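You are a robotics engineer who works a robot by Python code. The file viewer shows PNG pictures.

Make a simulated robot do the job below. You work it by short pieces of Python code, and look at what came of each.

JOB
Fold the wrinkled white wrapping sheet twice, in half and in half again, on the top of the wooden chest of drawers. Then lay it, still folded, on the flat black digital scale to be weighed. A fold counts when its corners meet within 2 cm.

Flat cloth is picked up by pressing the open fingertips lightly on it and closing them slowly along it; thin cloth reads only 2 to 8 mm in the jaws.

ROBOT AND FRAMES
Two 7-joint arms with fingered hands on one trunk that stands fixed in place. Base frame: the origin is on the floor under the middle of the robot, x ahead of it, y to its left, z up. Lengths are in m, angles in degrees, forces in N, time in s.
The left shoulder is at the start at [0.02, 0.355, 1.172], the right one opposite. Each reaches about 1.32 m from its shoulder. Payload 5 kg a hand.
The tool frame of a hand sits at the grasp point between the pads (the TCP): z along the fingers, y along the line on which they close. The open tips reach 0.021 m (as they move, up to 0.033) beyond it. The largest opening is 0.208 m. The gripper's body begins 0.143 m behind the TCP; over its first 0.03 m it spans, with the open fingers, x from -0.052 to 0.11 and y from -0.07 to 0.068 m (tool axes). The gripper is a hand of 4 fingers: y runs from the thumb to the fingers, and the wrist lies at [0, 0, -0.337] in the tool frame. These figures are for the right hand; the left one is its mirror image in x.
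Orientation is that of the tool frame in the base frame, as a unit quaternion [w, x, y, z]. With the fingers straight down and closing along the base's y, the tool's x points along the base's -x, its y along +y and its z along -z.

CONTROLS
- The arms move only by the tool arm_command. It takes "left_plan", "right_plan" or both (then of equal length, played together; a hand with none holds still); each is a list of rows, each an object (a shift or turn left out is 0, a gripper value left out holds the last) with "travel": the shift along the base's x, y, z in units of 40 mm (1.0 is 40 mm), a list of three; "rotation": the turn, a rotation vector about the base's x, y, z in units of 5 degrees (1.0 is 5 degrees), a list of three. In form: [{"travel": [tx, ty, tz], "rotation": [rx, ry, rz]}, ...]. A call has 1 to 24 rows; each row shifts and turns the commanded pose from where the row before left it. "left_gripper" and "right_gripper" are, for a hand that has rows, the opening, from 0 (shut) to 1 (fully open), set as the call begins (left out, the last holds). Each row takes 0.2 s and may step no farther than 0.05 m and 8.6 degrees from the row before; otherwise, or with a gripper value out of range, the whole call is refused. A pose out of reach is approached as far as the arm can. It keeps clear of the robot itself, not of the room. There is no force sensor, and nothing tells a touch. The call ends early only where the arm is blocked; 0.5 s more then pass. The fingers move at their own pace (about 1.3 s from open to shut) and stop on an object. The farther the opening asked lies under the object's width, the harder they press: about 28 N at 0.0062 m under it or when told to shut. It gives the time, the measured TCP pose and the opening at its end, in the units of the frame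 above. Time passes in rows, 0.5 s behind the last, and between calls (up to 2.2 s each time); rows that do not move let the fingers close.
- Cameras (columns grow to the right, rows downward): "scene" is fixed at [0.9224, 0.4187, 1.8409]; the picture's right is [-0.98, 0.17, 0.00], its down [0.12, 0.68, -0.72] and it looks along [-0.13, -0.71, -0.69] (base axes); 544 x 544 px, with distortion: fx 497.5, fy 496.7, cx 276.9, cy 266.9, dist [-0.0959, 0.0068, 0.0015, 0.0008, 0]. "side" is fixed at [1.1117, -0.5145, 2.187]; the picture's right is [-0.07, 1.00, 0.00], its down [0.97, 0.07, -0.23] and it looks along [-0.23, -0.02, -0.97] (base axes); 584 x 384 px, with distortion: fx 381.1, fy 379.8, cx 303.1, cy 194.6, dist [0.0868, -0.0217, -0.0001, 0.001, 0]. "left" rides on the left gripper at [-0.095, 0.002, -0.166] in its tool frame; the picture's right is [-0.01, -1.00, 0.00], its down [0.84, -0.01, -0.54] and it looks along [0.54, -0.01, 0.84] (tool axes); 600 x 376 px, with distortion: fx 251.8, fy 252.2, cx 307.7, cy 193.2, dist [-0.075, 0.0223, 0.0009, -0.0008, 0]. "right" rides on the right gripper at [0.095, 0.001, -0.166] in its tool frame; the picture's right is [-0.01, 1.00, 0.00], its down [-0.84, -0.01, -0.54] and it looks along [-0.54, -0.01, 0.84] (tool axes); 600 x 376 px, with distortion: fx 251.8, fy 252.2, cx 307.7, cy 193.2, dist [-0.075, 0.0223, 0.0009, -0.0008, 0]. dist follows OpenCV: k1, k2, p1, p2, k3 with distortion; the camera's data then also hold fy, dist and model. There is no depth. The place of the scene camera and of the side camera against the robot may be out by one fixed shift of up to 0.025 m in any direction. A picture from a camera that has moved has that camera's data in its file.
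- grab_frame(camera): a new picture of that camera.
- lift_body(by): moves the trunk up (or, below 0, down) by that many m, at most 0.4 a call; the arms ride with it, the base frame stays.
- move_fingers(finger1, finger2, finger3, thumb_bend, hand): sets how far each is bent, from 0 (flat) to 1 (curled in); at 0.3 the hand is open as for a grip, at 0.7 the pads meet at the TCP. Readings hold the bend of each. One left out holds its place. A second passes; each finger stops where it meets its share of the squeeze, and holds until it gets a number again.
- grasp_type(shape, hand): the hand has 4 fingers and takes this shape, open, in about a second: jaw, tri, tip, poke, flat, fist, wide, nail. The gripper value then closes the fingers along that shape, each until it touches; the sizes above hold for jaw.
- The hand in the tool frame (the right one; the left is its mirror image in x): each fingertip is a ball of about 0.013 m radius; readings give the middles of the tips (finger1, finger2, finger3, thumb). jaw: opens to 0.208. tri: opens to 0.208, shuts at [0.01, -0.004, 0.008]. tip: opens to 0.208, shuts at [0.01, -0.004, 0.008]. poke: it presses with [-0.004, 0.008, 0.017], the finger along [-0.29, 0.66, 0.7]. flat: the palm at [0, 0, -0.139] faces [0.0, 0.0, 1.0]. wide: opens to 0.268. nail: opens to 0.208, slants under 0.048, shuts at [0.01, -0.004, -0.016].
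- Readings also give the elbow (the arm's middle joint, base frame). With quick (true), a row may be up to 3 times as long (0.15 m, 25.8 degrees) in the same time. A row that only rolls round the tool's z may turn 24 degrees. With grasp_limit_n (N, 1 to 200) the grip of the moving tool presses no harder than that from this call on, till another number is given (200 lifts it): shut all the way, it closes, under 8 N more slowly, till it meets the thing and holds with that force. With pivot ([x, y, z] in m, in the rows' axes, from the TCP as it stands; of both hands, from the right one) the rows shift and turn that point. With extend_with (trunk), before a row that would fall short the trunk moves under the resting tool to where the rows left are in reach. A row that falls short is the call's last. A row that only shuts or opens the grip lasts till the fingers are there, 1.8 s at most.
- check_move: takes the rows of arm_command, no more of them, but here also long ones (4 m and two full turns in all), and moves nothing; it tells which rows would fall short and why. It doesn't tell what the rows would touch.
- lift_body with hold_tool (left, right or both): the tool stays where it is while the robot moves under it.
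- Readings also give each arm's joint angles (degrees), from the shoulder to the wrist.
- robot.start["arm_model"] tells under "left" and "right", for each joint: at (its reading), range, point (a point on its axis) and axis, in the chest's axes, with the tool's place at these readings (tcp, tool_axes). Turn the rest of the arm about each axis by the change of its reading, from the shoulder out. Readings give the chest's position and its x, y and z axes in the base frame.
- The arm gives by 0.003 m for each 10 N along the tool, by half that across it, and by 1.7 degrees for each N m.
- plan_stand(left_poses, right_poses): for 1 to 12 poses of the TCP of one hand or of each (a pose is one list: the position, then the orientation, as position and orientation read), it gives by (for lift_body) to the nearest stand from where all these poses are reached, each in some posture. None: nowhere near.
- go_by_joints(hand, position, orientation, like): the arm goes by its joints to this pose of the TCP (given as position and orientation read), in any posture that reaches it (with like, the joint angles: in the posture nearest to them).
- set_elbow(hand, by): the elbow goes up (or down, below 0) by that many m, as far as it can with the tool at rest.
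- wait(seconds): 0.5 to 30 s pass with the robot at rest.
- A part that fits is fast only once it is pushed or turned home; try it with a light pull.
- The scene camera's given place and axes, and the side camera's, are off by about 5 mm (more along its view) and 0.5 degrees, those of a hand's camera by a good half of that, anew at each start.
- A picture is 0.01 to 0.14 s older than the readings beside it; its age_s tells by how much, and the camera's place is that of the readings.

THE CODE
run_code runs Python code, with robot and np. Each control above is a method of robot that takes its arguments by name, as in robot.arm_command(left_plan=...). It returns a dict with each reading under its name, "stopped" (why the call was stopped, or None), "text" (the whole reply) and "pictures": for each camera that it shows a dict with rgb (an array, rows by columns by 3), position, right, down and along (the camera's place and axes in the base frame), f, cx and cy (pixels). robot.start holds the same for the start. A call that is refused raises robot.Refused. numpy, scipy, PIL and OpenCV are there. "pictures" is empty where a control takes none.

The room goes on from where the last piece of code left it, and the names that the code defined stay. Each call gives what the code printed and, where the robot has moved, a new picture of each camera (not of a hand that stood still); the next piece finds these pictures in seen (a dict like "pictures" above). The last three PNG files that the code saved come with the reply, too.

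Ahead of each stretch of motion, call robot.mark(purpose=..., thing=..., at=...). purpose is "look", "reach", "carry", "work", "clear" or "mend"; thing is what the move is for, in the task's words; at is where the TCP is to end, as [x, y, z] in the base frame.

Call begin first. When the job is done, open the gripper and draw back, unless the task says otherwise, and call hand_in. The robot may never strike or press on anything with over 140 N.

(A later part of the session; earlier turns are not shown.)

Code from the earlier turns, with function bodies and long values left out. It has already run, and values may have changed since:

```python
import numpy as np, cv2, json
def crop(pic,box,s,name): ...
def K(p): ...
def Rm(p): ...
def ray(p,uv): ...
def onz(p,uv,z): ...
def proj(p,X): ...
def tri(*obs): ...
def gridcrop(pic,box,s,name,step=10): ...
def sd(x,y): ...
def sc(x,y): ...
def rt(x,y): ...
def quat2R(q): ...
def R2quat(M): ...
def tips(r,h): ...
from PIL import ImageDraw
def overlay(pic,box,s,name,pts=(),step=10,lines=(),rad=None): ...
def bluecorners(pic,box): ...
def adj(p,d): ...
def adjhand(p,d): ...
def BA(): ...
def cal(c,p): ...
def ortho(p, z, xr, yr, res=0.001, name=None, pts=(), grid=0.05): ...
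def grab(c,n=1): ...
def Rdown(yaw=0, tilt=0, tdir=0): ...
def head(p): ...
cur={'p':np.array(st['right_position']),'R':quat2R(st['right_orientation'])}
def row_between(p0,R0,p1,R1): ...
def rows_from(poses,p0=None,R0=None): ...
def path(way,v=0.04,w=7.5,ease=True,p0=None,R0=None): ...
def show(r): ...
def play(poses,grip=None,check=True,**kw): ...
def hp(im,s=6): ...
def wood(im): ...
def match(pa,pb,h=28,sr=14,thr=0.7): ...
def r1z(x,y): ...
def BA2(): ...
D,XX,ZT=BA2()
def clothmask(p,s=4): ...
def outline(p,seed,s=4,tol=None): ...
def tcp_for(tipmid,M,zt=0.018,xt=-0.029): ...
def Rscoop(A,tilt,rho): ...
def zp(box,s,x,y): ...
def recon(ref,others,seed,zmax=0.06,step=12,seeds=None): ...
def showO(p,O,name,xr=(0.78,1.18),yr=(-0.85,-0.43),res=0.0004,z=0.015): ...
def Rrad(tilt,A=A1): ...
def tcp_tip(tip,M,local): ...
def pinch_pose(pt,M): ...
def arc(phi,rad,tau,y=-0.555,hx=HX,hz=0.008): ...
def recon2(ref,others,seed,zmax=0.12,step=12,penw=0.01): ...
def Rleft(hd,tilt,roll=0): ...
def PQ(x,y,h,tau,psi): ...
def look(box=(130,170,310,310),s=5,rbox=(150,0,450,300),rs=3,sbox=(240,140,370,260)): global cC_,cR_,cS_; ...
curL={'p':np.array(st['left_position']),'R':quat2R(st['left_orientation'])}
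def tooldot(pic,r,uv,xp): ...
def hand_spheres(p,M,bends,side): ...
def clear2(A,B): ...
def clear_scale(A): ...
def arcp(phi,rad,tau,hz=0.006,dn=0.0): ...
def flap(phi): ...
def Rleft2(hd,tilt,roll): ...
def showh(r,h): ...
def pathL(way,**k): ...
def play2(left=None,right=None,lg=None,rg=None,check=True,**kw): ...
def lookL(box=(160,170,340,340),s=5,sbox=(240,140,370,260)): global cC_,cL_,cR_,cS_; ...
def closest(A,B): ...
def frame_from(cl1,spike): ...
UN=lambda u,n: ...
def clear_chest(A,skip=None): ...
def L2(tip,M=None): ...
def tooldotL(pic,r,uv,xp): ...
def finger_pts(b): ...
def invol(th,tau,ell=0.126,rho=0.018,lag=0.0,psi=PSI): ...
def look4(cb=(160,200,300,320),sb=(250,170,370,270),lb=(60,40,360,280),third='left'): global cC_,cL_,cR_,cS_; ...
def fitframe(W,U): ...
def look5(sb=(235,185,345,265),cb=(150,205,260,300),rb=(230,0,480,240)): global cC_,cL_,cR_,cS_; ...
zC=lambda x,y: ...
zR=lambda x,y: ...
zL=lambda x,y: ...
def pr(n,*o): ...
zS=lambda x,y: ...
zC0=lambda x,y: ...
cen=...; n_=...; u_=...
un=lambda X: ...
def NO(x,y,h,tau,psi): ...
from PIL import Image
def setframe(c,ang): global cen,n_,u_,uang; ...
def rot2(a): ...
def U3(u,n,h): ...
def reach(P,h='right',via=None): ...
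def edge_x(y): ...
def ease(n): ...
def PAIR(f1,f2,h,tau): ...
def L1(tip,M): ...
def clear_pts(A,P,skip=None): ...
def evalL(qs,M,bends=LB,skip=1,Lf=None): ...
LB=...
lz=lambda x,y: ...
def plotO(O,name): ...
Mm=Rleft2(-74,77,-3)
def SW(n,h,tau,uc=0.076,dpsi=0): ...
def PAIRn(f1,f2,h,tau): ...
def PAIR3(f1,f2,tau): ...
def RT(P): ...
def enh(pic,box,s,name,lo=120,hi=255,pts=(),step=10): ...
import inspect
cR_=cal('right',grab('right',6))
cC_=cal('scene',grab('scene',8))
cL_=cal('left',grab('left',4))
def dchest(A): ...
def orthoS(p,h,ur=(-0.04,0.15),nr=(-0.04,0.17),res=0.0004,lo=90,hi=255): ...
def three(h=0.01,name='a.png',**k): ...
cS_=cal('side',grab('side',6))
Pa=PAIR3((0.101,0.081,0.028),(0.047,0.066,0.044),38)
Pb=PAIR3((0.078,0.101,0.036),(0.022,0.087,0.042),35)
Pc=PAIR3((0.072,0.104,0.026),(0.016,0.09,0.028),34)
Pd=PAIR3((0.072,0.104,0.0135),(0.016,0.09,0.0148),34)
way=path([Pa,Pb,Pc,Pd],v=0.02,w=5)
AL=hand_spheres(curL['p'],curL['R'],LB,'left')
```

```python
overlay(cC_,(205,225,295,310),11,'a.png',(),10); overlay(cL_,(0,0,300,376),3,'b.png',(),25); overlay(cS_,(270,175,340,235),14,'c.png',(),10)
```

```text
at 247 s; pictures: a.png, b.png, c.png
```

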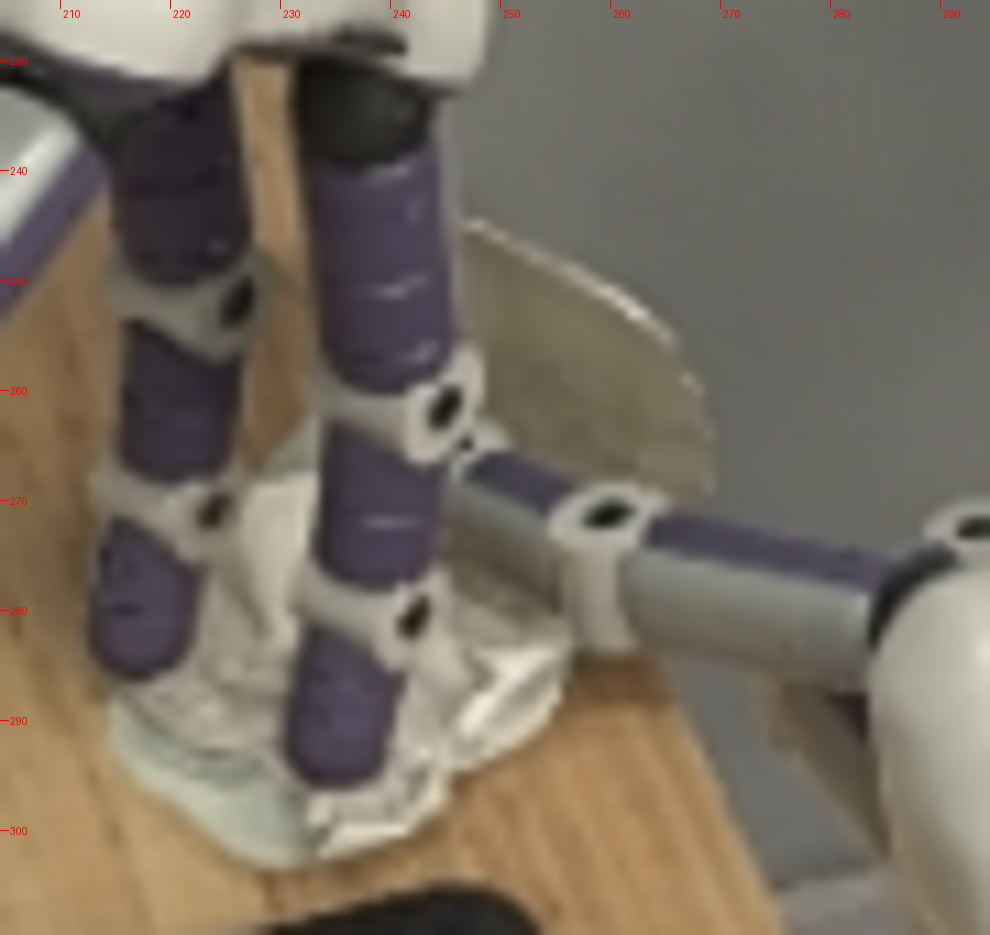

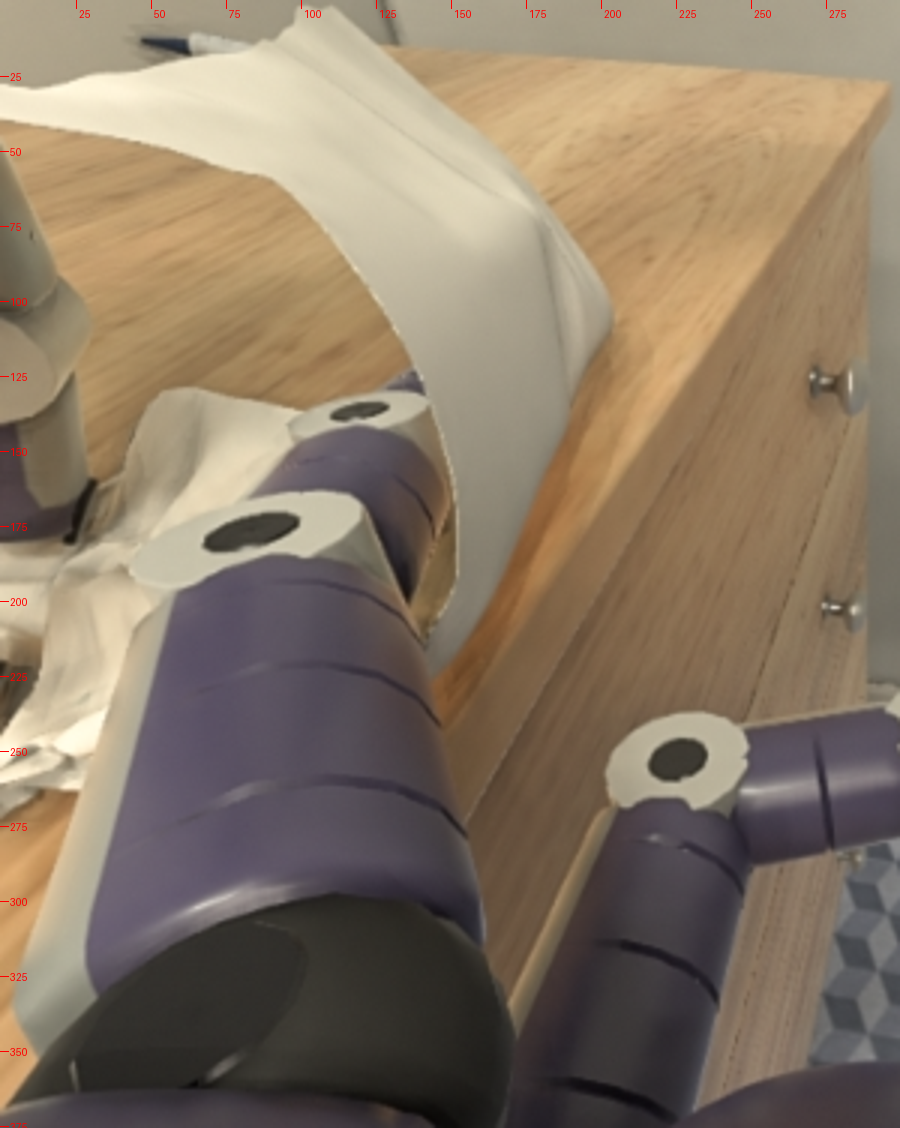

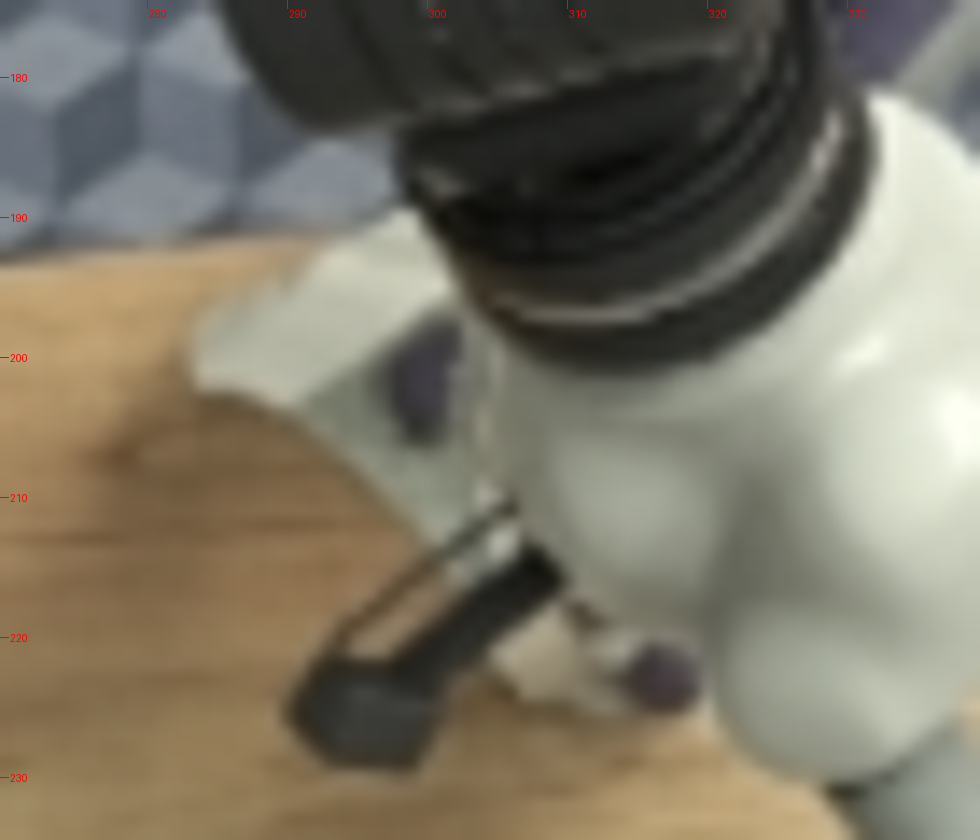

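```python
f1v=np.array([.029,.117,.008]); f2v=np.array([-.029,.117,.008])
def isposes(v):
    try: return isinstance(v,list) and len(v)>0 and len(v[0])==2 and np.shape(v[0][1])==(3,3)
    except: return False
names=[k for k,v in list(globals().items()) if isposes(v)]
print(names)
for k in names[-8:]:
    print(k)
    for p,M in globals()[k]:
        a=p+M@f1v; b=p+M@f2v
        print('   ',un(a),round(a[2]-ZT,3),un(b),round(b[2]-ZT,3),'tau',round(np.degrees(np.arccos(-M[2,2]))))
K3=pr('K3',(cL_,(108,2)),(cS_,(290.5,203.5))); print(un(K3))
kk=pr('kink',(cL_,(204,105)),(cS_,(283,201))); print(un(kk))
```

```text
['poses', 'way', 'up', 'w1', 'PP', 'posesL', 'wr', 'posesR', 'seqR', 'pin', 'drag', 'ps', 'psL', 'sw', 'psR', 'upL', 'turn', 'turn2', 'A_', 'slide', 'press', 'allL', 'swing', 'dn', 'dr', 'lane1', 'st1', 'lane2', 'ps2', 'st2', 'pp', 're', 'offL', 'inL', 'goR', 'sweep', 'goR1', 'PL', 'sw1', 'deeper', 'sw2']
inL
    (-0.04, 0.026) 0.03 (-0.027, 0.025) 0.087 tau 77
    (-0.025, 0.026) 0.016 (-0.012, 0.026) 0.072 tau 77
    (-0.009, 0.027) 0.006 (0.004, 0.026) 0.062 tau 77
    (0.011, 0.026) 0.001 (0.024, 0.026) 0.057 tau 77
    (0.033, 0.024) -0.003 (0.046, 0.024) 0.054 tau 77
    (0.053, 0.022) -0.007 (0.067, 0.022) 0.049 tau 77
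    (0.069, 0.021) -0.017 (0.082, 0.021) 0.039 tau 77
    (0.075, 0.02) -0.026 (0.088, 0.02) 0.03 tau 77
    (0.077, 0.02) -0.036 (0.09, 0.02) 0.02 tau 77
    (0.077, 0.02) -0.044 (0.09, 0.02) 0.012 tau 77
goR
    (0.106, 0.026) 0.031 (0.101, 0.083) 0.031 tau 18
    (0.109, 0.02) 0.069 (0.1, 0.078) 0.069 tau 20
    (0.113, 0.016) 0.099 (0.097, 0.072) 0.099 tau 22
    (0.115, 0.007) 0.112 (0.094, 0.061) 0.112 tau 24
    (0.115, -0.005) 0.122 (0.088, 0.046) 0.123 tau 27
    (0.114, -0.02) 0.129 (0.081, 0.028) 0.131 tau 29
    (0.113, -0.035) 0.134 (0.074, 0.008) 0.135 tau 31
    (0.112, -0.052) 0.136 (0.069, -0.013) 0.137 tau 34
    (0.114, -0.067) 0.135 (0.066, -0.034) 0.135 tau 36
    (0.112, -0.086) 0.129 (0.061, -0.059) 0.129 tau 39
    (0.107, -0.11) 0.121 (0.053, -0.088) 0.122 tau 42
    (0.103, -0.13) 0.112 (0.047, -0.114) 0.112 tau 45
    (0.104, -0.139) 0.1 (0.047, -0.13) 0.1 tau 48
    (0.102, -0.139) 0.065 (0.045, -0.132) 0.065 tau 51
    (0.102, -0.137) 0.04 (0.045, -0.132) 0.04 tau 52
sweep
    (0.105, -0.102) 0.028 (0.048, -0.097) 0.028 tau 52
    (0.108, -0.072) 0.033 (0.05, -0.067) 0.033 tau 52
    (0.11, -0.047) 0.05 (0.052, -0.042) 0.05 tau 50
    (0.112, -0.022) 0.07 (0.055, -0.017) 0.07 tau 47
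    (0.116, 0.014) 0.08 (0.058, 0.019) 0.08 tau 42
    (0.118, 0.046) 0.068 (0.061, 0.051) 0.068 tau 37
    (0.12, 0.066) 0.045 (0.062, 0.071) 0.045 tau 32
    (0.121, 0.073) 0.016 (0.063, 0.078) 0.016 tau 29
goR1
    (0.106, 0.026) 0.032 (0.101, 0.083) 0.032 tau 18
    (0.109, 0.02) 0.072 (0.1, 0.077) 0.072 tau 20
    (0.113, 0.015) 0.101 (0.097, 0.071) 0.101 tau 22
    (0.115, 0.005) 0.113 (0.093, 0.059) 0.114 tau 25
    (0.115, -0.008) 0.123 (0.086, 0.043) 0.124 tau 27
    (0.114, -0.023) 0.131 (0.079, 0.023) 0.132 tau 30
    (0.112, -0.04) 0.135 (0.072, 0.002) 0.136 tau 32
    (0.112, -0.057) 0.136 (0.067, -0.02) 0.137 tau 35
    (0.114, -0.073) 0.133 (0.065, -0.041) 0.133 tau 37
    (0.113, -0.089) 0.126 (0.061, -0.064) 0.127 tau 40
    (0.111, -0.108) 0.118 (0.056, -0.089) 0.118 tau 43
    (0.106, -0.128) 0.107 (0.05, -0.116) 0.107 tau 46
    (0.104, -0.139) 0.1 (0.047, -0.13) 0.1 tau 48
PL
    (0.026, 0.04) 0.025 (0.054, 0.059) 0.073 tau 66
    (0.014, 0.041) 0.039 (0.04, 0.058) 0.088 tau 68
    (-0.008, 0.038) 0.049 (0.016, 0.053) 0.099 tau 69
    (-0.022, 0.036) 0.054 (-0.001, 0.047) 0.107 tau 72
    (-0.033, 0.033) 0.053 (-0.015, 0.039) 0.108 tau 74
    (-0.043, 0.028) 0.045 (-0.028, 0.03) 0.101 tau 76
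    (-0.047, 0.025) 0.039 (-0.034, 0.025) 0.095 tau 77
    (-0.047, 0.025) 0.039 (-0.034, 0.025) 0.095 tau 77
    (-0.047, 0.025) 0.039 (-0.034, 0.025) 0.095 tau 77
    (-0.047, 0.025) 0.039 (-0.034, 0.025) 0.095 tau 77
    (-0.047, 0.025) 0.039 (-0.034, 0.025) 0.095 tau 77
    (-0.047, 0.025) 0.039 (-0.034, 0.025) 0.095 tau 77
    (-0.047, 0.025) 0.039 (-0.034, 0.025) 0.095 tau 77
sw1
    (0.099, -0.125) 0.029 (0.041, -0.12) 0.029 tau 53
    (0.101, -0.107) 0.028 (0.043, -0.104) 0.028 tau 53
    (0.103, -0.09) 0.028 (0.045, -0.087) 0.028 tau 53
    (0.104, -0.073) 0.029 (0.046, -0.07) 0.029 tau 52
    (0.105, -0.057) 0.031 (0.047, -0.055) 0.031 tau 52
    (0.105, -0.047) 0.042 (0.047, -0.046) 0.042 tau 51
    (0.105, -0.037) 0.058 (0.047, -0.037) 0.058 tau 50
    (0.105, -0.025) 0.068 (0.047, -0.025) 0.068 tau 48
    (0.105, -0.011) 0.076 (0.047, -0.011) 0.076 tau 47
    (0.105, 0.002) 0.079 (0.047, 0.002) 0.079 tau 45
    (0.105, 0.017) 0.08 (0.047, 0.017) 0.08 tau 43
    (0.105, 0.024) 0.08 (0.047, 0.024) 0.08 tau 42
deeper
    (0.077, 0.02) -0.047 (0.09, 0.02) 0.009 tau 77
sw2
    (0.106, 0.031) 0.076 (0.048, 0.028) 0.076 tau 41
    (0.107, 0.038) 0.072 (0.049, 0.032) 0.072 tau 40
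    (0.107, 0.044) 0.067 (0.049, 0.037) 0.066 tau 39
    (0.107, 0.05) 0.061 (0.05, 0.041) 0.061 tau 38
    (0.107, 0.055) 0.055 (0.05, 0.045) 0.055 tau 37
    (0.107, 0.06) 0.048 (0.05, 0.048) 0.048 tau 36
    (0.106, 0.064) 0.042 (0.05, 0.051) 0.042 tau 35
K3 [ 0.873 -0.577  1.04 ] h 89 [[-1.0, 0.3], [-0.2, -0.1]]
(0.128, 0.026)
kink [ 0.847 -0.609  0.958] h 7 [[-3.7, 1.4], [-0.7, -0.8]]
(0.143, -0.012)
at 247 s; pictures: none, as the robot has not moved
```

```python
def onray(p,uv,hs):
    return [(un(onz(p,uv,ZT+h)),h) for h in hs]
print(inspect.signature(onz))
def ray_h(p,uv,h):
    d=ray(p,uv); o=np.array(p['position']); t=(ZT+h-o[2])/d[2]; return o+t*d
for nm,uv in [('sc a',(247,244)),('sc b',(256,248)),('sc c',(264,254)),('sc d',(268,261)),('sc e',(269,268))]:
    print(nm,[(un(ray_h(cC_,uv,h)),h) for h in (0.04,0.06,0.08,0.1)])
for nm,uv in [('L spike',(0,33)),('L neck',(88,58)),('L top',(60,22)),('L in',(135,115))]:
    d=ray(cL_,uv); o=np.array(cL_['position'])
    print(nm,[(un(o+t*d),round((o+t*d)[2]-ZT,3)) for t in (0.12,0.15,0.18,0.21,0.24)])
overlay(cC_,(235,235,285,290),16,'a.png',(),5)
```

```text
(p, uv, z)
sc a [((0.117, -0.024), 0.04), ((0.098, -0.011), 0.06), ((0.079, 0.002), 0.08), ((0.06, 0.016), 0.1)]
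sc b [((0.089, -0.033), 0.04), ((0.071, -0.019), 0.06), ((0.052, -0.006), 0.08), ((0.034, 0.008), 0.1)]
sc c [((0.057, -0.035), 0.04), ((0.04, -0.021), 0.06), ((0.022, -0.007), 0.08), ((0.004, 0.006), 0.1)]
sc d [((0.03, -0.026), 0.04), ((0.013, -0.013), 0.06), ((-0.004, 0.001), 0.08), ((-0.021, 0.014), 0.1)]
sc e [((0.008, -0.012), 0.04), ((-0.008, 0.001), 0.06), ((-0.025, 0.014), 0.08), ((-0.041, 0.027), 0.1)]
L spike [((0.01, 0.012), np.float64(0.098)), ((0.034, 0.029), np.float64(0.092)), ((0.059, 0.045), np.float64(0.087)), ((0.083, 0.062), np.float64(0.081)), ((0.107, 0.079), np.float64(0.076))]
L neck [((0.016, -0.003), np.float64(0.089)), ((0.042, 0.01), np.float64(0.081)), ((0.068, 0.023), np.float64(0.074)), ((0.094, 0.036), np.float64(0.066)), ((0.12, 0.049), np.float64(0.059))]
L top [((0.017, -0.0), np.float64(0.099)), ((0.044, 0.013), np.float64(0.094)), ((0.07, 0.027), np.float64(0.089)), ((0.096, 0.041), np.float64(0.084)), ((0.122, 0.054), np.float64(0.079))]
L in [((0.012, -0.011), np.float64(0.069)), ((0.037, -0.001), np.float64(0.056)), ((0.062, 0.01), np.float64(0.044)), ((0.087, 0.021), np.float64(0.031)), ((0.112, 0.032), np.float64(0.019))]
at 247 s; pictures: a.png
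```

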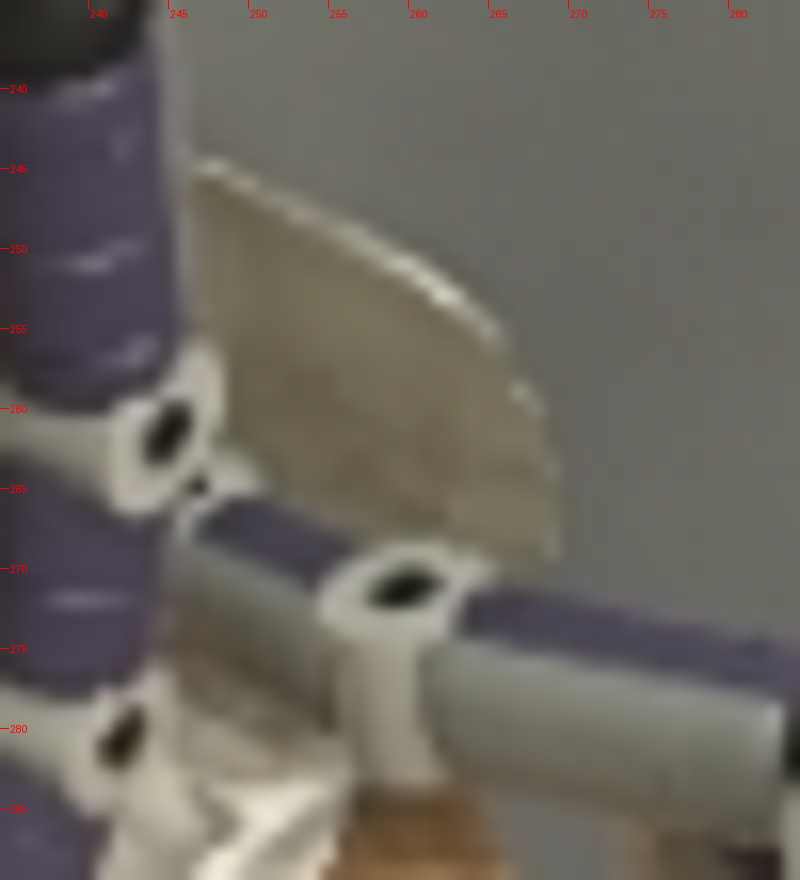

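```python
import time
from scipy.optimize import minimize
class Rod:
    def __init__(s,ky=25.,hard=0.03,mu=0.8,l=0.004,s0=0.061,s1=-0.119,grav=0.):
        s.l=l; s.N=int(round((s0-s1)/l)); s.s0=s0; s.th=np.zeros(s.N); s.p=np.zeros(s.N); s.y=ky*l; s.hard=hard; s.mu=mu; s.grav=grav
        s.sv=s0-l*np.arange(1,s.N+1); s.prevc=None; s.Nf=np.zeros(s.N); s.Ns=np.zeros(s.N); s.X=s.pos(s.th)
    def copy(s):
        import copy; return copy.deepcopy(s)
    def pos(s,th): return np.c_[s.s0-s.l*np.cumsum(np.cos(th)),s.l*np.cumsum(np.sin(th))]
    def step(s,mand=None,fing=None,endpin=None,rf=0.014,hs=0.008):
        K=3e5; X0=s.X.copy(); dc=np.zeros(2) if (fing is None or s.prevc is None) else np.array(fing)-s.prevc
        def f(th,ret=False):
            d=np.diff(np.r_[0,th]); e=d-s.p; a=np.abs(e); ex=np.maximum(a-s.y,0)
            E=(0.5*e**2-0.5*(1-s.hard)*ex**2).sum(); m=e-(1-s.hard)*ex*np.sign(e)
            g=m-np.r_[m[1:],0]; X=s.pos(th); G=np.zeros_like(X)
            E+=s.grav*X[:,1].sum(); G[:,1]+=s.grav
            fl=np.where(s.sv<-0.04,hs*np.clip((X[:,0]-0.02)/0.02,0,1),0); pen=np.maximum(fl-X[:,1],0); E+=.5*K*(pen**2).sum(); G[:,1]-=K*pen
            Ns=K*pen*(s.sv<-0.04)
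            t=X[:,0]-X0[:,0]; q=np.sqrt(t*t+1e-8); E+=(0.5*s.Ns*q).sum(); G[:,0]+=0.5*s.Ns*t/q
            Nf=np.zeros(s.N)
            if mand is not None:
                v=X-np.array(mand[:2]); r=np.linalg.norm(v,axis=1); pen=np.maximum(mand[2]-r,0); E+=.5*K*(pen**2).sum(); G-=(K*pen/r)[:,None]*v
            if fing is not None:
                v=X-np.array(fing); r=np.linalg.norm(v,axis=1); pen=np.maximum(rf-r,0); E+=.5*K*(pen**2).sum(); G-=(K*pen/r)[:,None]*v; Nf=K*pen
                v0=X0-(np.array(fing)-dc); T=np.c_[-v0[:,1],v0[:,0]]/np.linalg.norm(v0,axis=1)[:,None]
                t=((X-X0-dc)*T).sum(1); q=np.sqrt(t*t+1e-8); E+=(s.mu*s.Nf*q).sum(); G+=(s.mu*s.Nf*t/q)[:,None]*T
            if endpin is not None:
                v=X[-3]-np.array(endpin); E+=.5*K*v@v; G[-3]+=K*v
            if ret: return Nf,Ns,ex*np.sign(e)*(1-s.hard)
            C=np.cumsum(G[::-1],0)[::-1]; g=g+s.l*(C[:,0]*np.sin(th)+C[:,1]*np.cos(th))
            return E,g
        s.th=minimize(f,s.th,jac=True,method='L-BFGS-B',options=dict(maxiter=250,maxcor=30,ftol=1e-12,gtol=1e-6)).x
        Nf,Ns,dp=f(s.th,True); s.Nf=.5*(Nf+s.Nf) if fing is not None else Nf; s.Ns=.5*(Ns+s.Ns); s.p+=dp; s.X=s.pos(s.th); s.prevc=None if fing is None else np.array(fing)
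    def go(s,pts,mand,ds=0.002,**k):
        pts=np.array(pts); sh=[]
        for a,b in zip(pts[:-1],pts[1:]):
            n=max(1,int(np.ceil(np.linalg.norm(b-a)/ds)))
            for t in np.arange(1,n+1)/n: s.step(mand,a+(b-a)*t,**k)
            sh.append((s.X.copy(),b))
        return sh
    def info(s): return 'end',s.X[-1].round(3).tolist(),'back',s.X[:,0].min().round(3),'top',s.X[:,1].max().round(3),'ang',round(np.degrees(s.th[-1]))
def drawsh(shs,name,mands=None):
    W=Image.new('RGB',(480*len(shs),340),'white'); d=ImageDraw.Draw(W)
    for k,sh in enumerate(shs):
        T=lambda p:(480*k+(p[0]+0.06)*2400,320-p[1]*2400)
        d.line([T((-0.06,0)),T((0.135,0))],fill='brown'); d.line([T((0.107,0)),T((0.107,0.02))],fill='green')
        for i,(X,b) in enumerate(sh):
            c=(int(255*i/max(1,len(sh)-1)),0,int(255-255*i/max(1,len(sh)-1))); d.line([T(p) for p in X],fill=c)
            if b is not None: x,y=T(b); d.ellipse([x-2,y-2,x+2,y+2],outline=c)
        if mands: x,y=T(mands[k]); r=mands[k][2]*2400; d.ellipse([x-r,y-r,x+r,y+r],outline='gray')
    W.save(name)
old=[(-0.125,.029),(-.09,.028),(-.057,.031),(-.047,.042),(-.037,.058),(-.025,.068),(-.011,.076),(.002,.079),(.024,.08),(.038,.072),(.05,.061),(.06,.048),(.064,.042),(.071,.022)]
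t0=time.time(); res={}; shs=[]
for ky in (18,25,32):
    R=Rod(ky=ky); m0=(0.022,0.016,0.016)
    R.th[R.sv<0.02]=np.radians(35); R.X=R.pos(R.th)
    sh=R.go([(-0.07,0.029)]+old[2:],m0); print(ky,R.info(),time.time()-t0)
    for i in range(3): R.step(m0,None)
    print('  released',R.info()); sh.append((R.X.copy(),None)); res[ky]=R; shs.append(sh)
drawsh(shs,'a.png',[m0]*3)
```

```text
18 ('end', [0.107, 0.008], 'back', np.float64(0.006), 'top', np.float64(0.032), 'ang', 180) 8.131758689880371
  released ('end', [0.102, 0.059], 'back', np.float64(0.004), 'top', np.float64(0.059), 'ang', 159)
25 ('end', [0.107, 0.008], 'back', np.float64(0.006), 'top', np.float64(0.032), 'ang', 180) 14.830286026000977
  released ('end', [0.1, 0.065], 'back', np.float64(0.004), 'top', np.float64(0.065), 'ang', 160)
32 ('end', [0.107, 0.008], 'back', np.float64(0.006), 'top', np.float64(0.032), 'ang', 180) 21.476112842559814
  released ('end', [0.098, 0.068], 'back', np.float64(0.004), 'top', np.float64(0.068), 'ang', 162)
at 247 s; pictures: a.png
```

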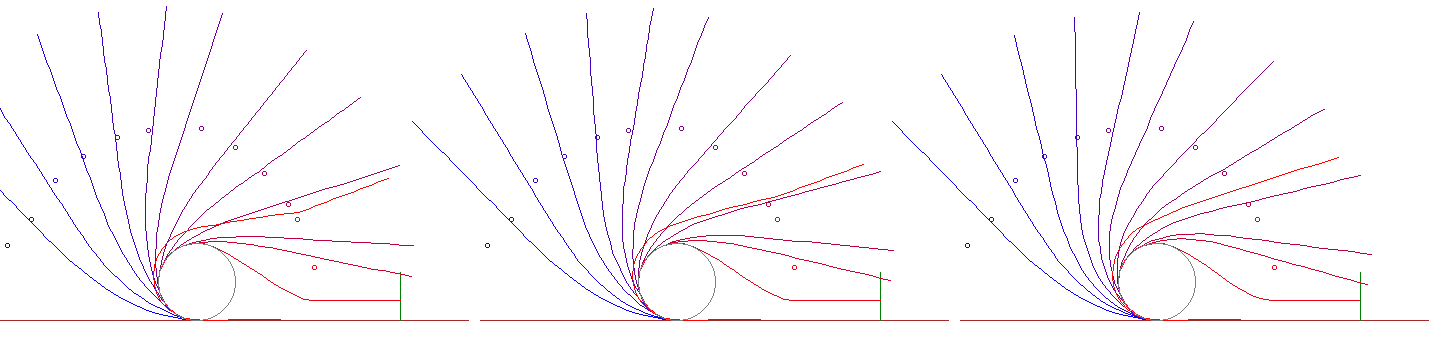

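```python
t0=time.time(); res={}; shs=[]
for key in [(10,0.5,0.3),(50,0.2,0.3),(10,0.5,0.8)]:
    R=Rod(ky=key[0],hard=key[1],mu=key[2],l=0.006); m0=(0.022,0.016,0.016)
    R.th[R.sv<0.02]=np.radians(35); R.X=R.pos(R.th)
    sh=R.go([(-0.07,0.029)]+old[2:-1],m0,ds=0.003); print(key,R.info())
    sh+=R.go(old[-2:],m0,ds=0.003); print('  pinned',R.info())
    for i in range(3): R.step(m0,None)
    print('  released',R.info(),round(time.time()-t0)); sh.append((R.X.copy(),None)); res[key]=R; shs.append(sh)
drawsh(shs,'a.png',[m0]*3)
```

```text
(10, 0.5, 0.3) ('end', [0.112, 0.02], 'back', np.float64(0.006), 'top', np.float64(0.032), 'ang', 190)
  pinned ('end', [0.107, 0.008], 'back', np.float64(0.006), 'top', np.float64(0.032), 'ang', 180)
  released ('end', [0.106, 0.044], 'back', np.float64(0.004), 'top', np.float64(0.044), 'ang', 168) 4
(50, 0.2, 0.3) ('end', [0.062, 0.026], 'back', np.float64(-0.011), 'top', np.float64(0.051), 'ang', 220)
  pinned ('end', [-0.119, -0.0], 'back', np.float64(-0.119), 'top', np.float64(0.0), 'ang', 0)
  released ('end', [-0.119, 0.002], 'back', np.float64(-0.119), 'top', np.float64(0.002), 'ang', 1) 8
(10, 0.5, 0.8) ('end', [0.112, 0.02], 'back', np.float64(0.006), 'top', np.float64(0.032), 'ang', 190)
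  pinned ('end', [0.107, 0.008], 'back', np.float64(0.006), 'top', np.float64(0.032), 'ang', 180)
  released ('end', [0.106, 0.045], 'back', np.float64(0.004), 'top', np.float64(0.045), 'ang', 168) 12
at 247 s; pictures: a.png
```

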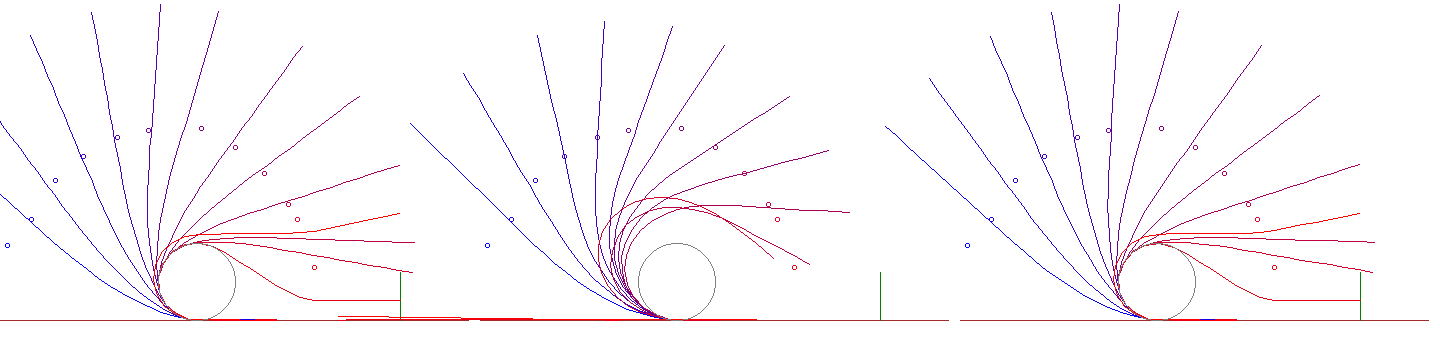

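```python
def fresh(ky,hard,mu):
    R=Rod(ky=ky,hard=hard,mu=mu,l=0.004)
    # present shape: about 115 degrees of set, spread over s in (0.012,-0.075)
    m=(R.sv<0.012)&(R.sv>-0.075); R.p[m]=np.radians(115)/m.sum(); R.th=np.cumsum(R.p); R.X=R.pos(R.th); return R
print(fresh(40,.2,.5).info())
def arc(nm,rad,hend=0.022,c=0.016):
    pts=[(-0.045,0.05),(nm-rad*np.cos(np.radians(35)),c+rad*np.sin(np.radians(35)))]
    for a in (60,90,115,140,160): pts.append((nm-rad*np.cos(np.radians(a)),max(hend,c+rad*np.sin(np.radians(a)))))
    pts.append((pts[-1][0]+0.004,hend)); return pts
t0=time.time(); shs=[]; ms=[]
for key in [(40,0.3,0.3),(40,0.3,0.6)]:
    R=fresh(*key); m0=(0.022,0.016,0.016); sh=R.go(old[4:-1],m0,ds=0.003); print(key,'old path',R.info(),round(time.time()-t0))
    for nm,rad in [(0.022,0.04),(0.03,0.04),(0.03,0.047)]:
        R=fresh(*key); m0=(nm,0.016,0.016); sh=R.go(arc(nm,rad),m0,ds=0.003); print('   ',nm,rad,R.info(),round(time.time()-t0))
        if key[2]==0.3: shs.append(sh); ms.append(m0)
drawsh(shs,'a.png',ms)
```

```text
('end', [-0.002, 0.105], 'back', np.float64(-0.027), 'top', np.float64(0.105), 'ang', 115)
(40, 0.3, 0.3) old path ('end', [0.069, 0.023], 'back', np.float64(-0.009), 'top', np.float64(0.048), 'ang', 211) 4
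    0.022 0.04 ('end', [0.057, 0.008], 'back', np.float64(-0.011), 'top', np.float64(0.045), 'ang', 228) 8
    0.03 0.04 ('end', [0.063, 0.011], 'back', np.float64(-0.008), 'top', np.float64(0.048), 'ang', 228) 13
    0.03 0.047 ('end', [0.009, 0.104], 'back', np.float64(-0.023), 'top', np.float64(0.104), 'ang', 122) 19
(40, 0.3, 0.6) old path ('end', [0.073, 0.021], 'back', np.float64(-0.007), 'top', np.float64(0.047), 'ang', 210) 25
    0.022 0.04 ('end', [0.058, 0.008], 'back', np.float64(-0.011), 'top', np.float64(0.045), 'ang', 222) 29
    0.03 0.04 ('end', [0.066, 0.008], 'back', np.float64(-0.006), 'top', np.float64(0.047), 'ang', 225) 34
    0.03 0.047 ('end', [0.07, 0.011], 'back', np.float64(-0.005), 'top', np.float64(0.048), 'ang', 226) 39
at 247 s; pictures: a.png
```

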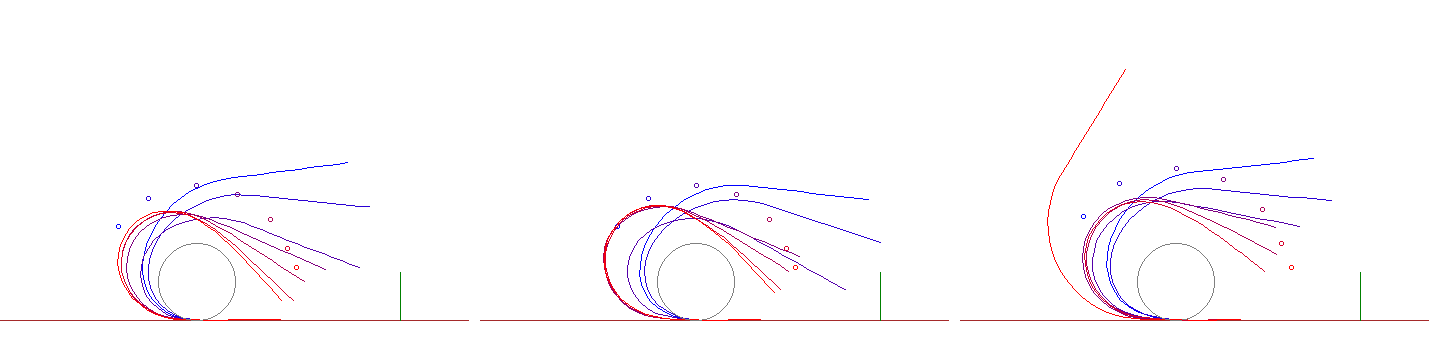

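```python
def step2(s,mand,fings,rf=0.0145,hs=0.008):
    K=3e5; X0=s.X.copy(); fings=np.array(fings).reshape(-1,2); k=len(fings)
    pv=getattr(s,'pv',None); dc=np.zeros((k,2)) if pv is None or len(pv)!=k else fings-pv
    NF=getattr(s,'NF',None); NF=np.zeros((k,s.N)) if NF is None or len(NF)!=k else NF
    Ts=[]
    for j in range(k):
        v0=X0-(fings[j]-dc[j]); Ts.append(np.c_[-v0[:,1],v0[:,0]]/np.linalg.norm(v0,axis=1)[:,None])
    def f(th,ret=False):
        d=np.diff(np.r_[0,th]); e=d-s.p; ex=np.maximum(np.abs(e)-s.y,0)
        E=(0.5*e**2-0.5*(1-s.hard)*ex**2).sum(); m=e-(1-s.hard)*ex*np.sign(e)
        g=m-np.r_[m[1:],0]; X=s.pos(th); G=np.zeros_like(X)
        fl=np.where(s.sv<-0.04,hs*np.clip((X[:,0]-0.02)/0.02,0,1),0); pen=np.maximum(fl-X[:,1],0); E+=.5*K*(pen**2).sum(); G[:,1]-=K*pen
        Ns=K*pen*(s.sv<-0.04); t=X[:,0]-X0[:,0]; q=np.sqrt(t*t+1e-8); E+=(0.5*s.Ns*q).sum(); G[:,0]+=0.5*s.Ns*t/q
        if mand is not None:
            v=X-np.array(mand[:2]); r=np.linalg.norm(v,axis=1); pen=np.maximum(mand[2]-r,0); E+=.5*K*(pen**2).sum(); G-=(K*pen/r)[:,None]*v
        Nn=np.zeros((k,s.N))
        for j in range(k):
            v=X-fings[j]; r=np.linalg.norm(v,axis=1); pen=np.maximum(rf-r,0); E+=.5*K*(pen**2).sum(); G-=(K*pen/r)[:,None]*v; Nn[j]=K*pen
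            t=((X-X0-dc[j])*Ts[j]).sum(1); q=np.sqrt(t*t+1e-8); E+=(s.mu*NF[j]*q).sum(); G+=(s.mu*NF[j]*t/q)[:,None]*Ts[j]
        if ret: return Nn,Ns,ex*np.sign(e)*(1-s.hard)
        C=np.cumsum(G[::-1],0)[::-1]; return E,g+s.l*(C[:,0]*np.sin(th)+C[:,1]*np.cos(th))
    s.th=minimize(f,s.th,jac=True,method='L-BFGS-B',options=dict(maxiter=250,maxcor=30,ftol=1e-12,gtol=1e-6)).x
    Nn,Ns,dp=f(s.th,True); s.NF=.5*(Nn+NF); s.Ns=.5*(Ns+s.Ns); s.p+=dp; s.X=s.pos(s.th); s.pv=fings
def go2(s,keys,D,mand,ds=0.003):
    # keys: (near n, near h, tau)
    keys=np.array(keys); sh=[]
    fp=lambda k:np.array([[k[0],k[1]],[k[0]+D*np.cos(np.radians(k[2])),k[1]+D*np.sin(np.radians(k[2]))]])
    for a,b in zip(keys[:-1],keys[1:]):
        n=max(1,int(np.ceil(np.abs(fp(b)-fp(a)).max()/ds)))
        for t in np.arange(1,n+1)/n: step2(s,mand,fp(a+(b-a)*t))
        sh.append((s.X.copy(),fp(b)[1])); print('     ',fp(b).round(3).tolist(),s.info())
    return sh
shs=[];ms=[]
for D,nn,nm in [(0.085,-0.004,0.032),(0.078,0.002,0.034),(0.085,0.002,0.036)]:
    R=fresh(40,0.3,0.5); m0=(nm,0.015,0.016); print(D,nn,nm)
    keys=[(-0.11,0.022,35),(-0.075,0.022,40),(-0.045,0.022,42),(-0.02,0.022,38),(nn-0.003,0.02,28),(nn,0.018,15),(nn,0.015,6),(nn,0.015,3)]
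    shs.append(go2(R,keys,D,m0)); ms.append(m0)
drawsh(shs,'a.png',ms)
```

```text
0.085 -0.004 0.032
      [[-0.075, 0.022], [-0.01, 0.077]] ('end', [0.038, 0.098], 'back', np.float64(-0.015), 'top', np.float64(0.098), 'ang', 140)
      [[-0.045, 0.022], [0.018, 0.079]] ('end', [0.063, 0.079], 'back', np.float64(-0.009), 'top', np.float64(0.079), 'ang', 161)
      [[-0.02, 0.022], [0.047, 0.074]] ('end', [0.074, 0.061], 'back', np.float64(-0.006), 'top', np.float64(0.061), 'ang', 178)
      [[-0.007, 0.02], [0.068, 0.06]] ('end', [0.097, 0.032], 'back', np.float64(0.007), 'top', np.float64(0.054), 'ang', 204)
      [[-0.004, 0.018], [0.078, 0.04]] ('end', [0.101, 0.008], 'back', np.float64(0.01), 'top', np.float64(0.046), 'ang', 210)
      [[-0.004, 0.015], [0.081, 0.024]] ('end', [0.105, 0.008], 'back', np.float64(0.01), 'top', np.float64(0.04), 'ang', 180)
      [[-0.004, 0.015], [0.081, 0.019]] ('end', [0.105, 0.011], 'back', np.float64(0.01), 'top', np.float64(0.039), 'ang', 169)
0.078 0.002 0.034
      [[-0.075, 0.022], [-0.015, 0.072]] ('end', [0.037, 0.099], 'back', np.float64(-0.015), 'top', np.float64(0.099), 'ang', 139)
      [[-0.045, 0.022], [0.013, 0.074]] ('end', [0.07, 0.074], 'back', np.float64(-0.007), 'top', np.float64(0.074), 'ang', 166)
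      [[-0.02, 0.022], [0.041, 0.07]] ('end', [0.079, 0.053], 'back', np.float64(-0.005), 'top', np.float64(0.056), 'ang', 183)
      [[-0.001, 0.02], [0.068, 0.057]] ('end', [0.102, 0.011], 'back', np.float64(0.013), 'top', np.float64(0.051), 'ang', 219)
      [[0.002, 0.018], [0.077, 0.038]] ('end', [0.119, 0.008], 'back', np.float64(0.016), 'top', np.float64(0.04), 'ang', 188)
      [[0.002, 0.015], [0.08, 0.023]] ('end', [0.124, 0.008], 'back', np.float64(0.016), 'top', np.float64(0.034), 'ang', 180)
      [[0.002, 0.015], [0.08, 0.019]] ('end', [0.123, 0.014], 'back', np.float64(0.016), 'top', np.float64(0.032), 'ang', 169)
0.085 0.002 0.036
      [[-0.075, 0.022], [-0.01, 0.077]] ('end', [0.039, 0.098], 'back', np.float64(-0.014), 'top', np.float64(0.098), 'ang', 140)
      [[-0.045, 0.022], [0.018, 0.079]] ('end', [0.065, 0.078], 'back', np.float64(-0.008), 'top', np.float64(0.078), 'ang', 163)
      [[-0.02, 0.022], [0.047, 0.074]] ('end', [0.074, 0.06], 'back', np.float64(-0.006), 'top', np.float64(0.06), 'ang', 179)
      [[-0.001, 0.02], [0.074, 0.06]] ('end', [0.105, 0.025], 'back', np.float64(0.013), 'top', np.float64(0.055), 'ang', 210)
      [[0.002, 0.018], [0.084, 0.04]] ('end', [0.111, 0.008], 'back', np.float64(0.016), 'top', np.float64(0.048), 'ang', 205)
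      [[0.002, 0.015], [0.087, 0.024]] ('end', [0.115, 0.008], 'back', np.float64(0.016), 'top', np.float64(0.041), 'ang', 180)
      [[0.002, 0.015], [0.087, 0.019]] ('end', [0.114, 0.012], 'back', np.float64(0.016), 'top', np.float64(0.04), 'ang', 169)
at 247 s; pictures: a.png
```

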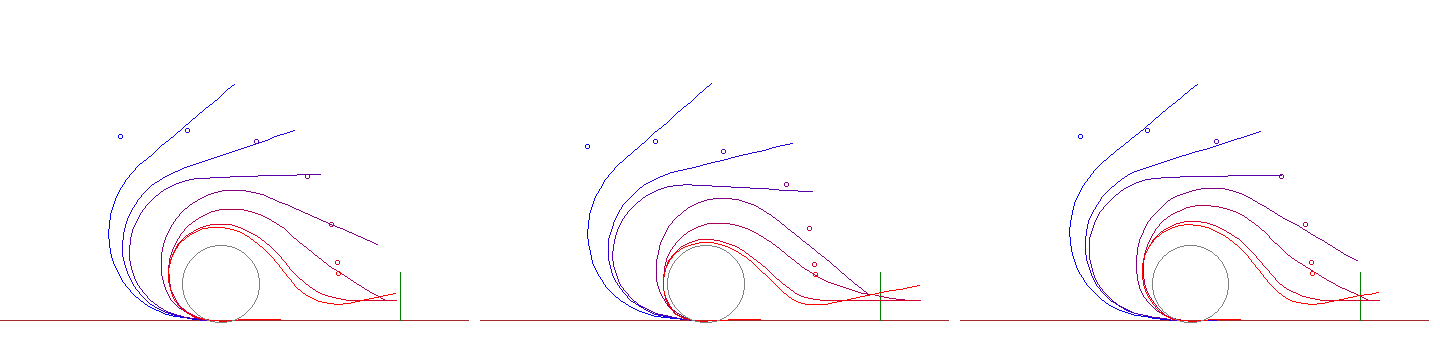

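```python
def TS(nn,hn,tau,D=0.085,uc=0.076,dpsi=4):
    """near pair's middle at (uc,nn,hn); hand tilted tau; heading of n turned by dpsi about the crease"""
    M=Rrad(tau,uang+90+dpsi); return (U3(uc,nn,hn)-M@np.array([0,D/2,0.008]),M)
def bend_for(D): return float(np.interp(D/2,[.013,.048,.117],[.7,.565,.3]))
Mm2=Rleft2(-72,77,-4)
reL=pathL([L1(U3(0.088,0.021,0.024),Mm),L1(U3(0.078,0.032,0.026),Mm2),L1(U3(0.076,0.033,0.016),Mm2),L1(U3(0.076,0.033,0.009),Mm2)],v=0.015,w=4)
AR=hand_spheres(cur['p'],cur['R'],[.3]*4,'right')
for P in reL:
    A=hand_spheres(*P,LB,'left'); d=dchest(A); print(P[0].round(3),round(clear2(A,AR),3),round(d[A[2]!=0].min(),3))
print(robot.check_move(left_plan=rows_from(reL,curL['p'],curL['R']))['text'][:200])
AL2=hand_spheres(*reL[-1],LB,'left')
keys=[TS(0.02,0.135,35),TS(-0.045,0.125,37),TS(-0.078,0.075,40),TS(-0.075,0.032,40),TS(-0.045,0.028,40),TS(-0.02,0.024,36),TS(-0.009,0.021,27),TS(-0.006,0.018,15),TS(-0.006,0.016,5),TS(-0.006,0.0145,0)]
b=bend_for(.085)
for P in keys:
    A=hand_spheres(*P,[b]*4,'right'); far=P[0]+P[1]@np.array([0,-.0425,.008])
    print(P[0].round(3),'far',un(far),round(far[2]-ZT,3),'clrL',round(clear2(A,AL2),3),'chest',round(dchest(A).min(),3))
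print(robot.check_move(right_plan=rows_from(keys,cur['p'],cur['R']))['text'][:900])
```

```text
[ 0.732 -0.566  0.949] 0.022 0.023
[ 0.735 -0.558  0.958] 0.014 0.021
[ 0.737 -0.553  0.949] 0.012 0.019
[ 0.737 -0.553  0.942] 0.015 0.019
every row is in reach
left fingertips at the last pose, as now bent (base frame): [[0.855, -0.53, 0.96], [0.68, -0.493, 0.932], [0.626, -0.593, 0.92], [0.626, -0.606, 0.977]]
[ 0.868 -0.517  1.117] far (0.071, 0.089) 0.184 clrL 0.089 chest 0.121
[ 0.81  -0.55   1.108] far (0.071, 0.023) 0.176 clrL 0.106 chest 0.113
[ 0.78  -0.567  1.06 ] far (0.071, -0.013) 0.13 clrL 0.061 chest 0.074
[ 0.783 -0.566  1.017] far (0.071, -0.01) 0.087 clrL 0.031 chest 0.039
[ 0.809 -0.551  1.013] far (0.071, 0.02) 0.083 clrL 0.038 chest 0.018
[ 0.832 -0.537  1.007] far (0.071, 0.049) 0.074 clrL 0.028 chest 0.011
[ 0.846 -0.529  0.999] far (0.071, 0.067) 0.06 clrL 0.021 chest 0.008
[ 0.852 -0.525  0.988] far (0.07, 0.076) 0.04 clrL 0.016 chest 0.005
[ 0.855 -0.524  0.979] far (0.07, 0.078) 0.023 clrL 0.012 chest 0.003
[ 0.855 -0.523  0.974] far (0.07, 0.079) 0.014 clrL 0.012 chest 0.001
every row is in reach
right fingertips at the last pose, as now bent (base frame): [[0.774, -0.612, 0.964], [0.742, -0.563, 0.964], [0.936, -0.434, 0.964], [0.969, -0.484, 0.965]]
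at 247 s; pictures: scene, side
```

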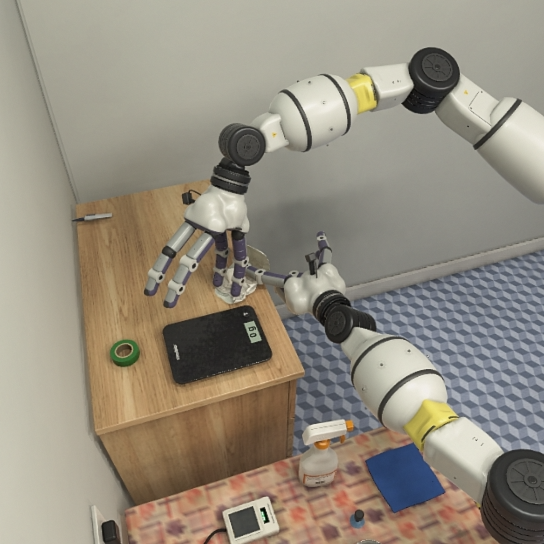

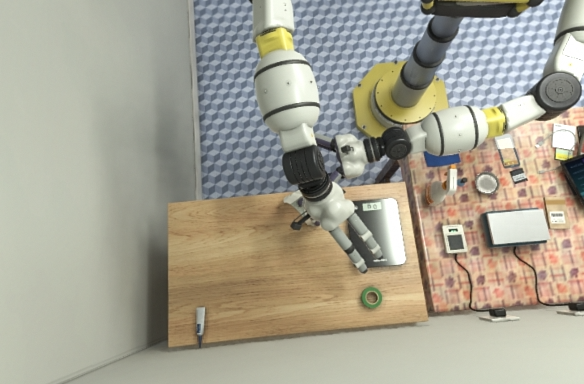

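```python
robot.mark(purpose='work',thing='white wrapping sheet',at=reL[-1][0].tolist())
r=play2(left=reL)
t=tips(r,'left')[0]; print(un(t),round(t[2]-ZT,4))
look5(); overlay(cC_,(205,225,295,310),11,'a.png',(),10); overlay(cL_,(0,0,300,376),3,'b.png',(),25); overlay(cR_,(380,60,600,280),4,'c.png',(),20)
```

```text
left t 248.8 stopped None p [0.7382, -0.5522, 0.9423] err mm [1.2 0.3 0.5] rot err [ 0.4 -0.4 -0.3] gap 0.2263
  joints [79.1, -12.7, -94.0, 63.9, -134.6, 8.8, -49.9] elbow [0.4991, 0.2061, 1.0758] bend [0.3, 1.0, 0.3, 0.3]
  tips [[0.8544, -0.5292, 0.9606], [0.6799, -0.4917, 0.9316], [0.626, -0.5915, 0.9192], [0.6253, -0.604, 0.9765]]
(0.078, 0.033) 0.0093
Traceback (most recent call last):
  File "code148", line 4, in <module>
    look5(); overlay(cC_,(205,225,295,310),11,'a.png',(),10); overlay(cL_,(0,0,300,376),3,'b.png',(),25); overlay(cR_,(380,60,600,280),4,'c.png',(),20)
    ~~~~~^^
  File "code58", line 10, in look5
    cS_=cal('side',grab('side',3)); cR_=cal('right',grab('right',2)); cL_=cal('left',grab('left',2)); cC_=cal('scene',grab('scene',3))
  File "code6", line 43, in cal
    def cal(c,p): return (adj if c in('side','scene') else adjhand)(p,D[c])
                                                                      ~^^^
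TypeError: 'float' object is not subscriptable
at 249 s; pictures: scene, left, side
```

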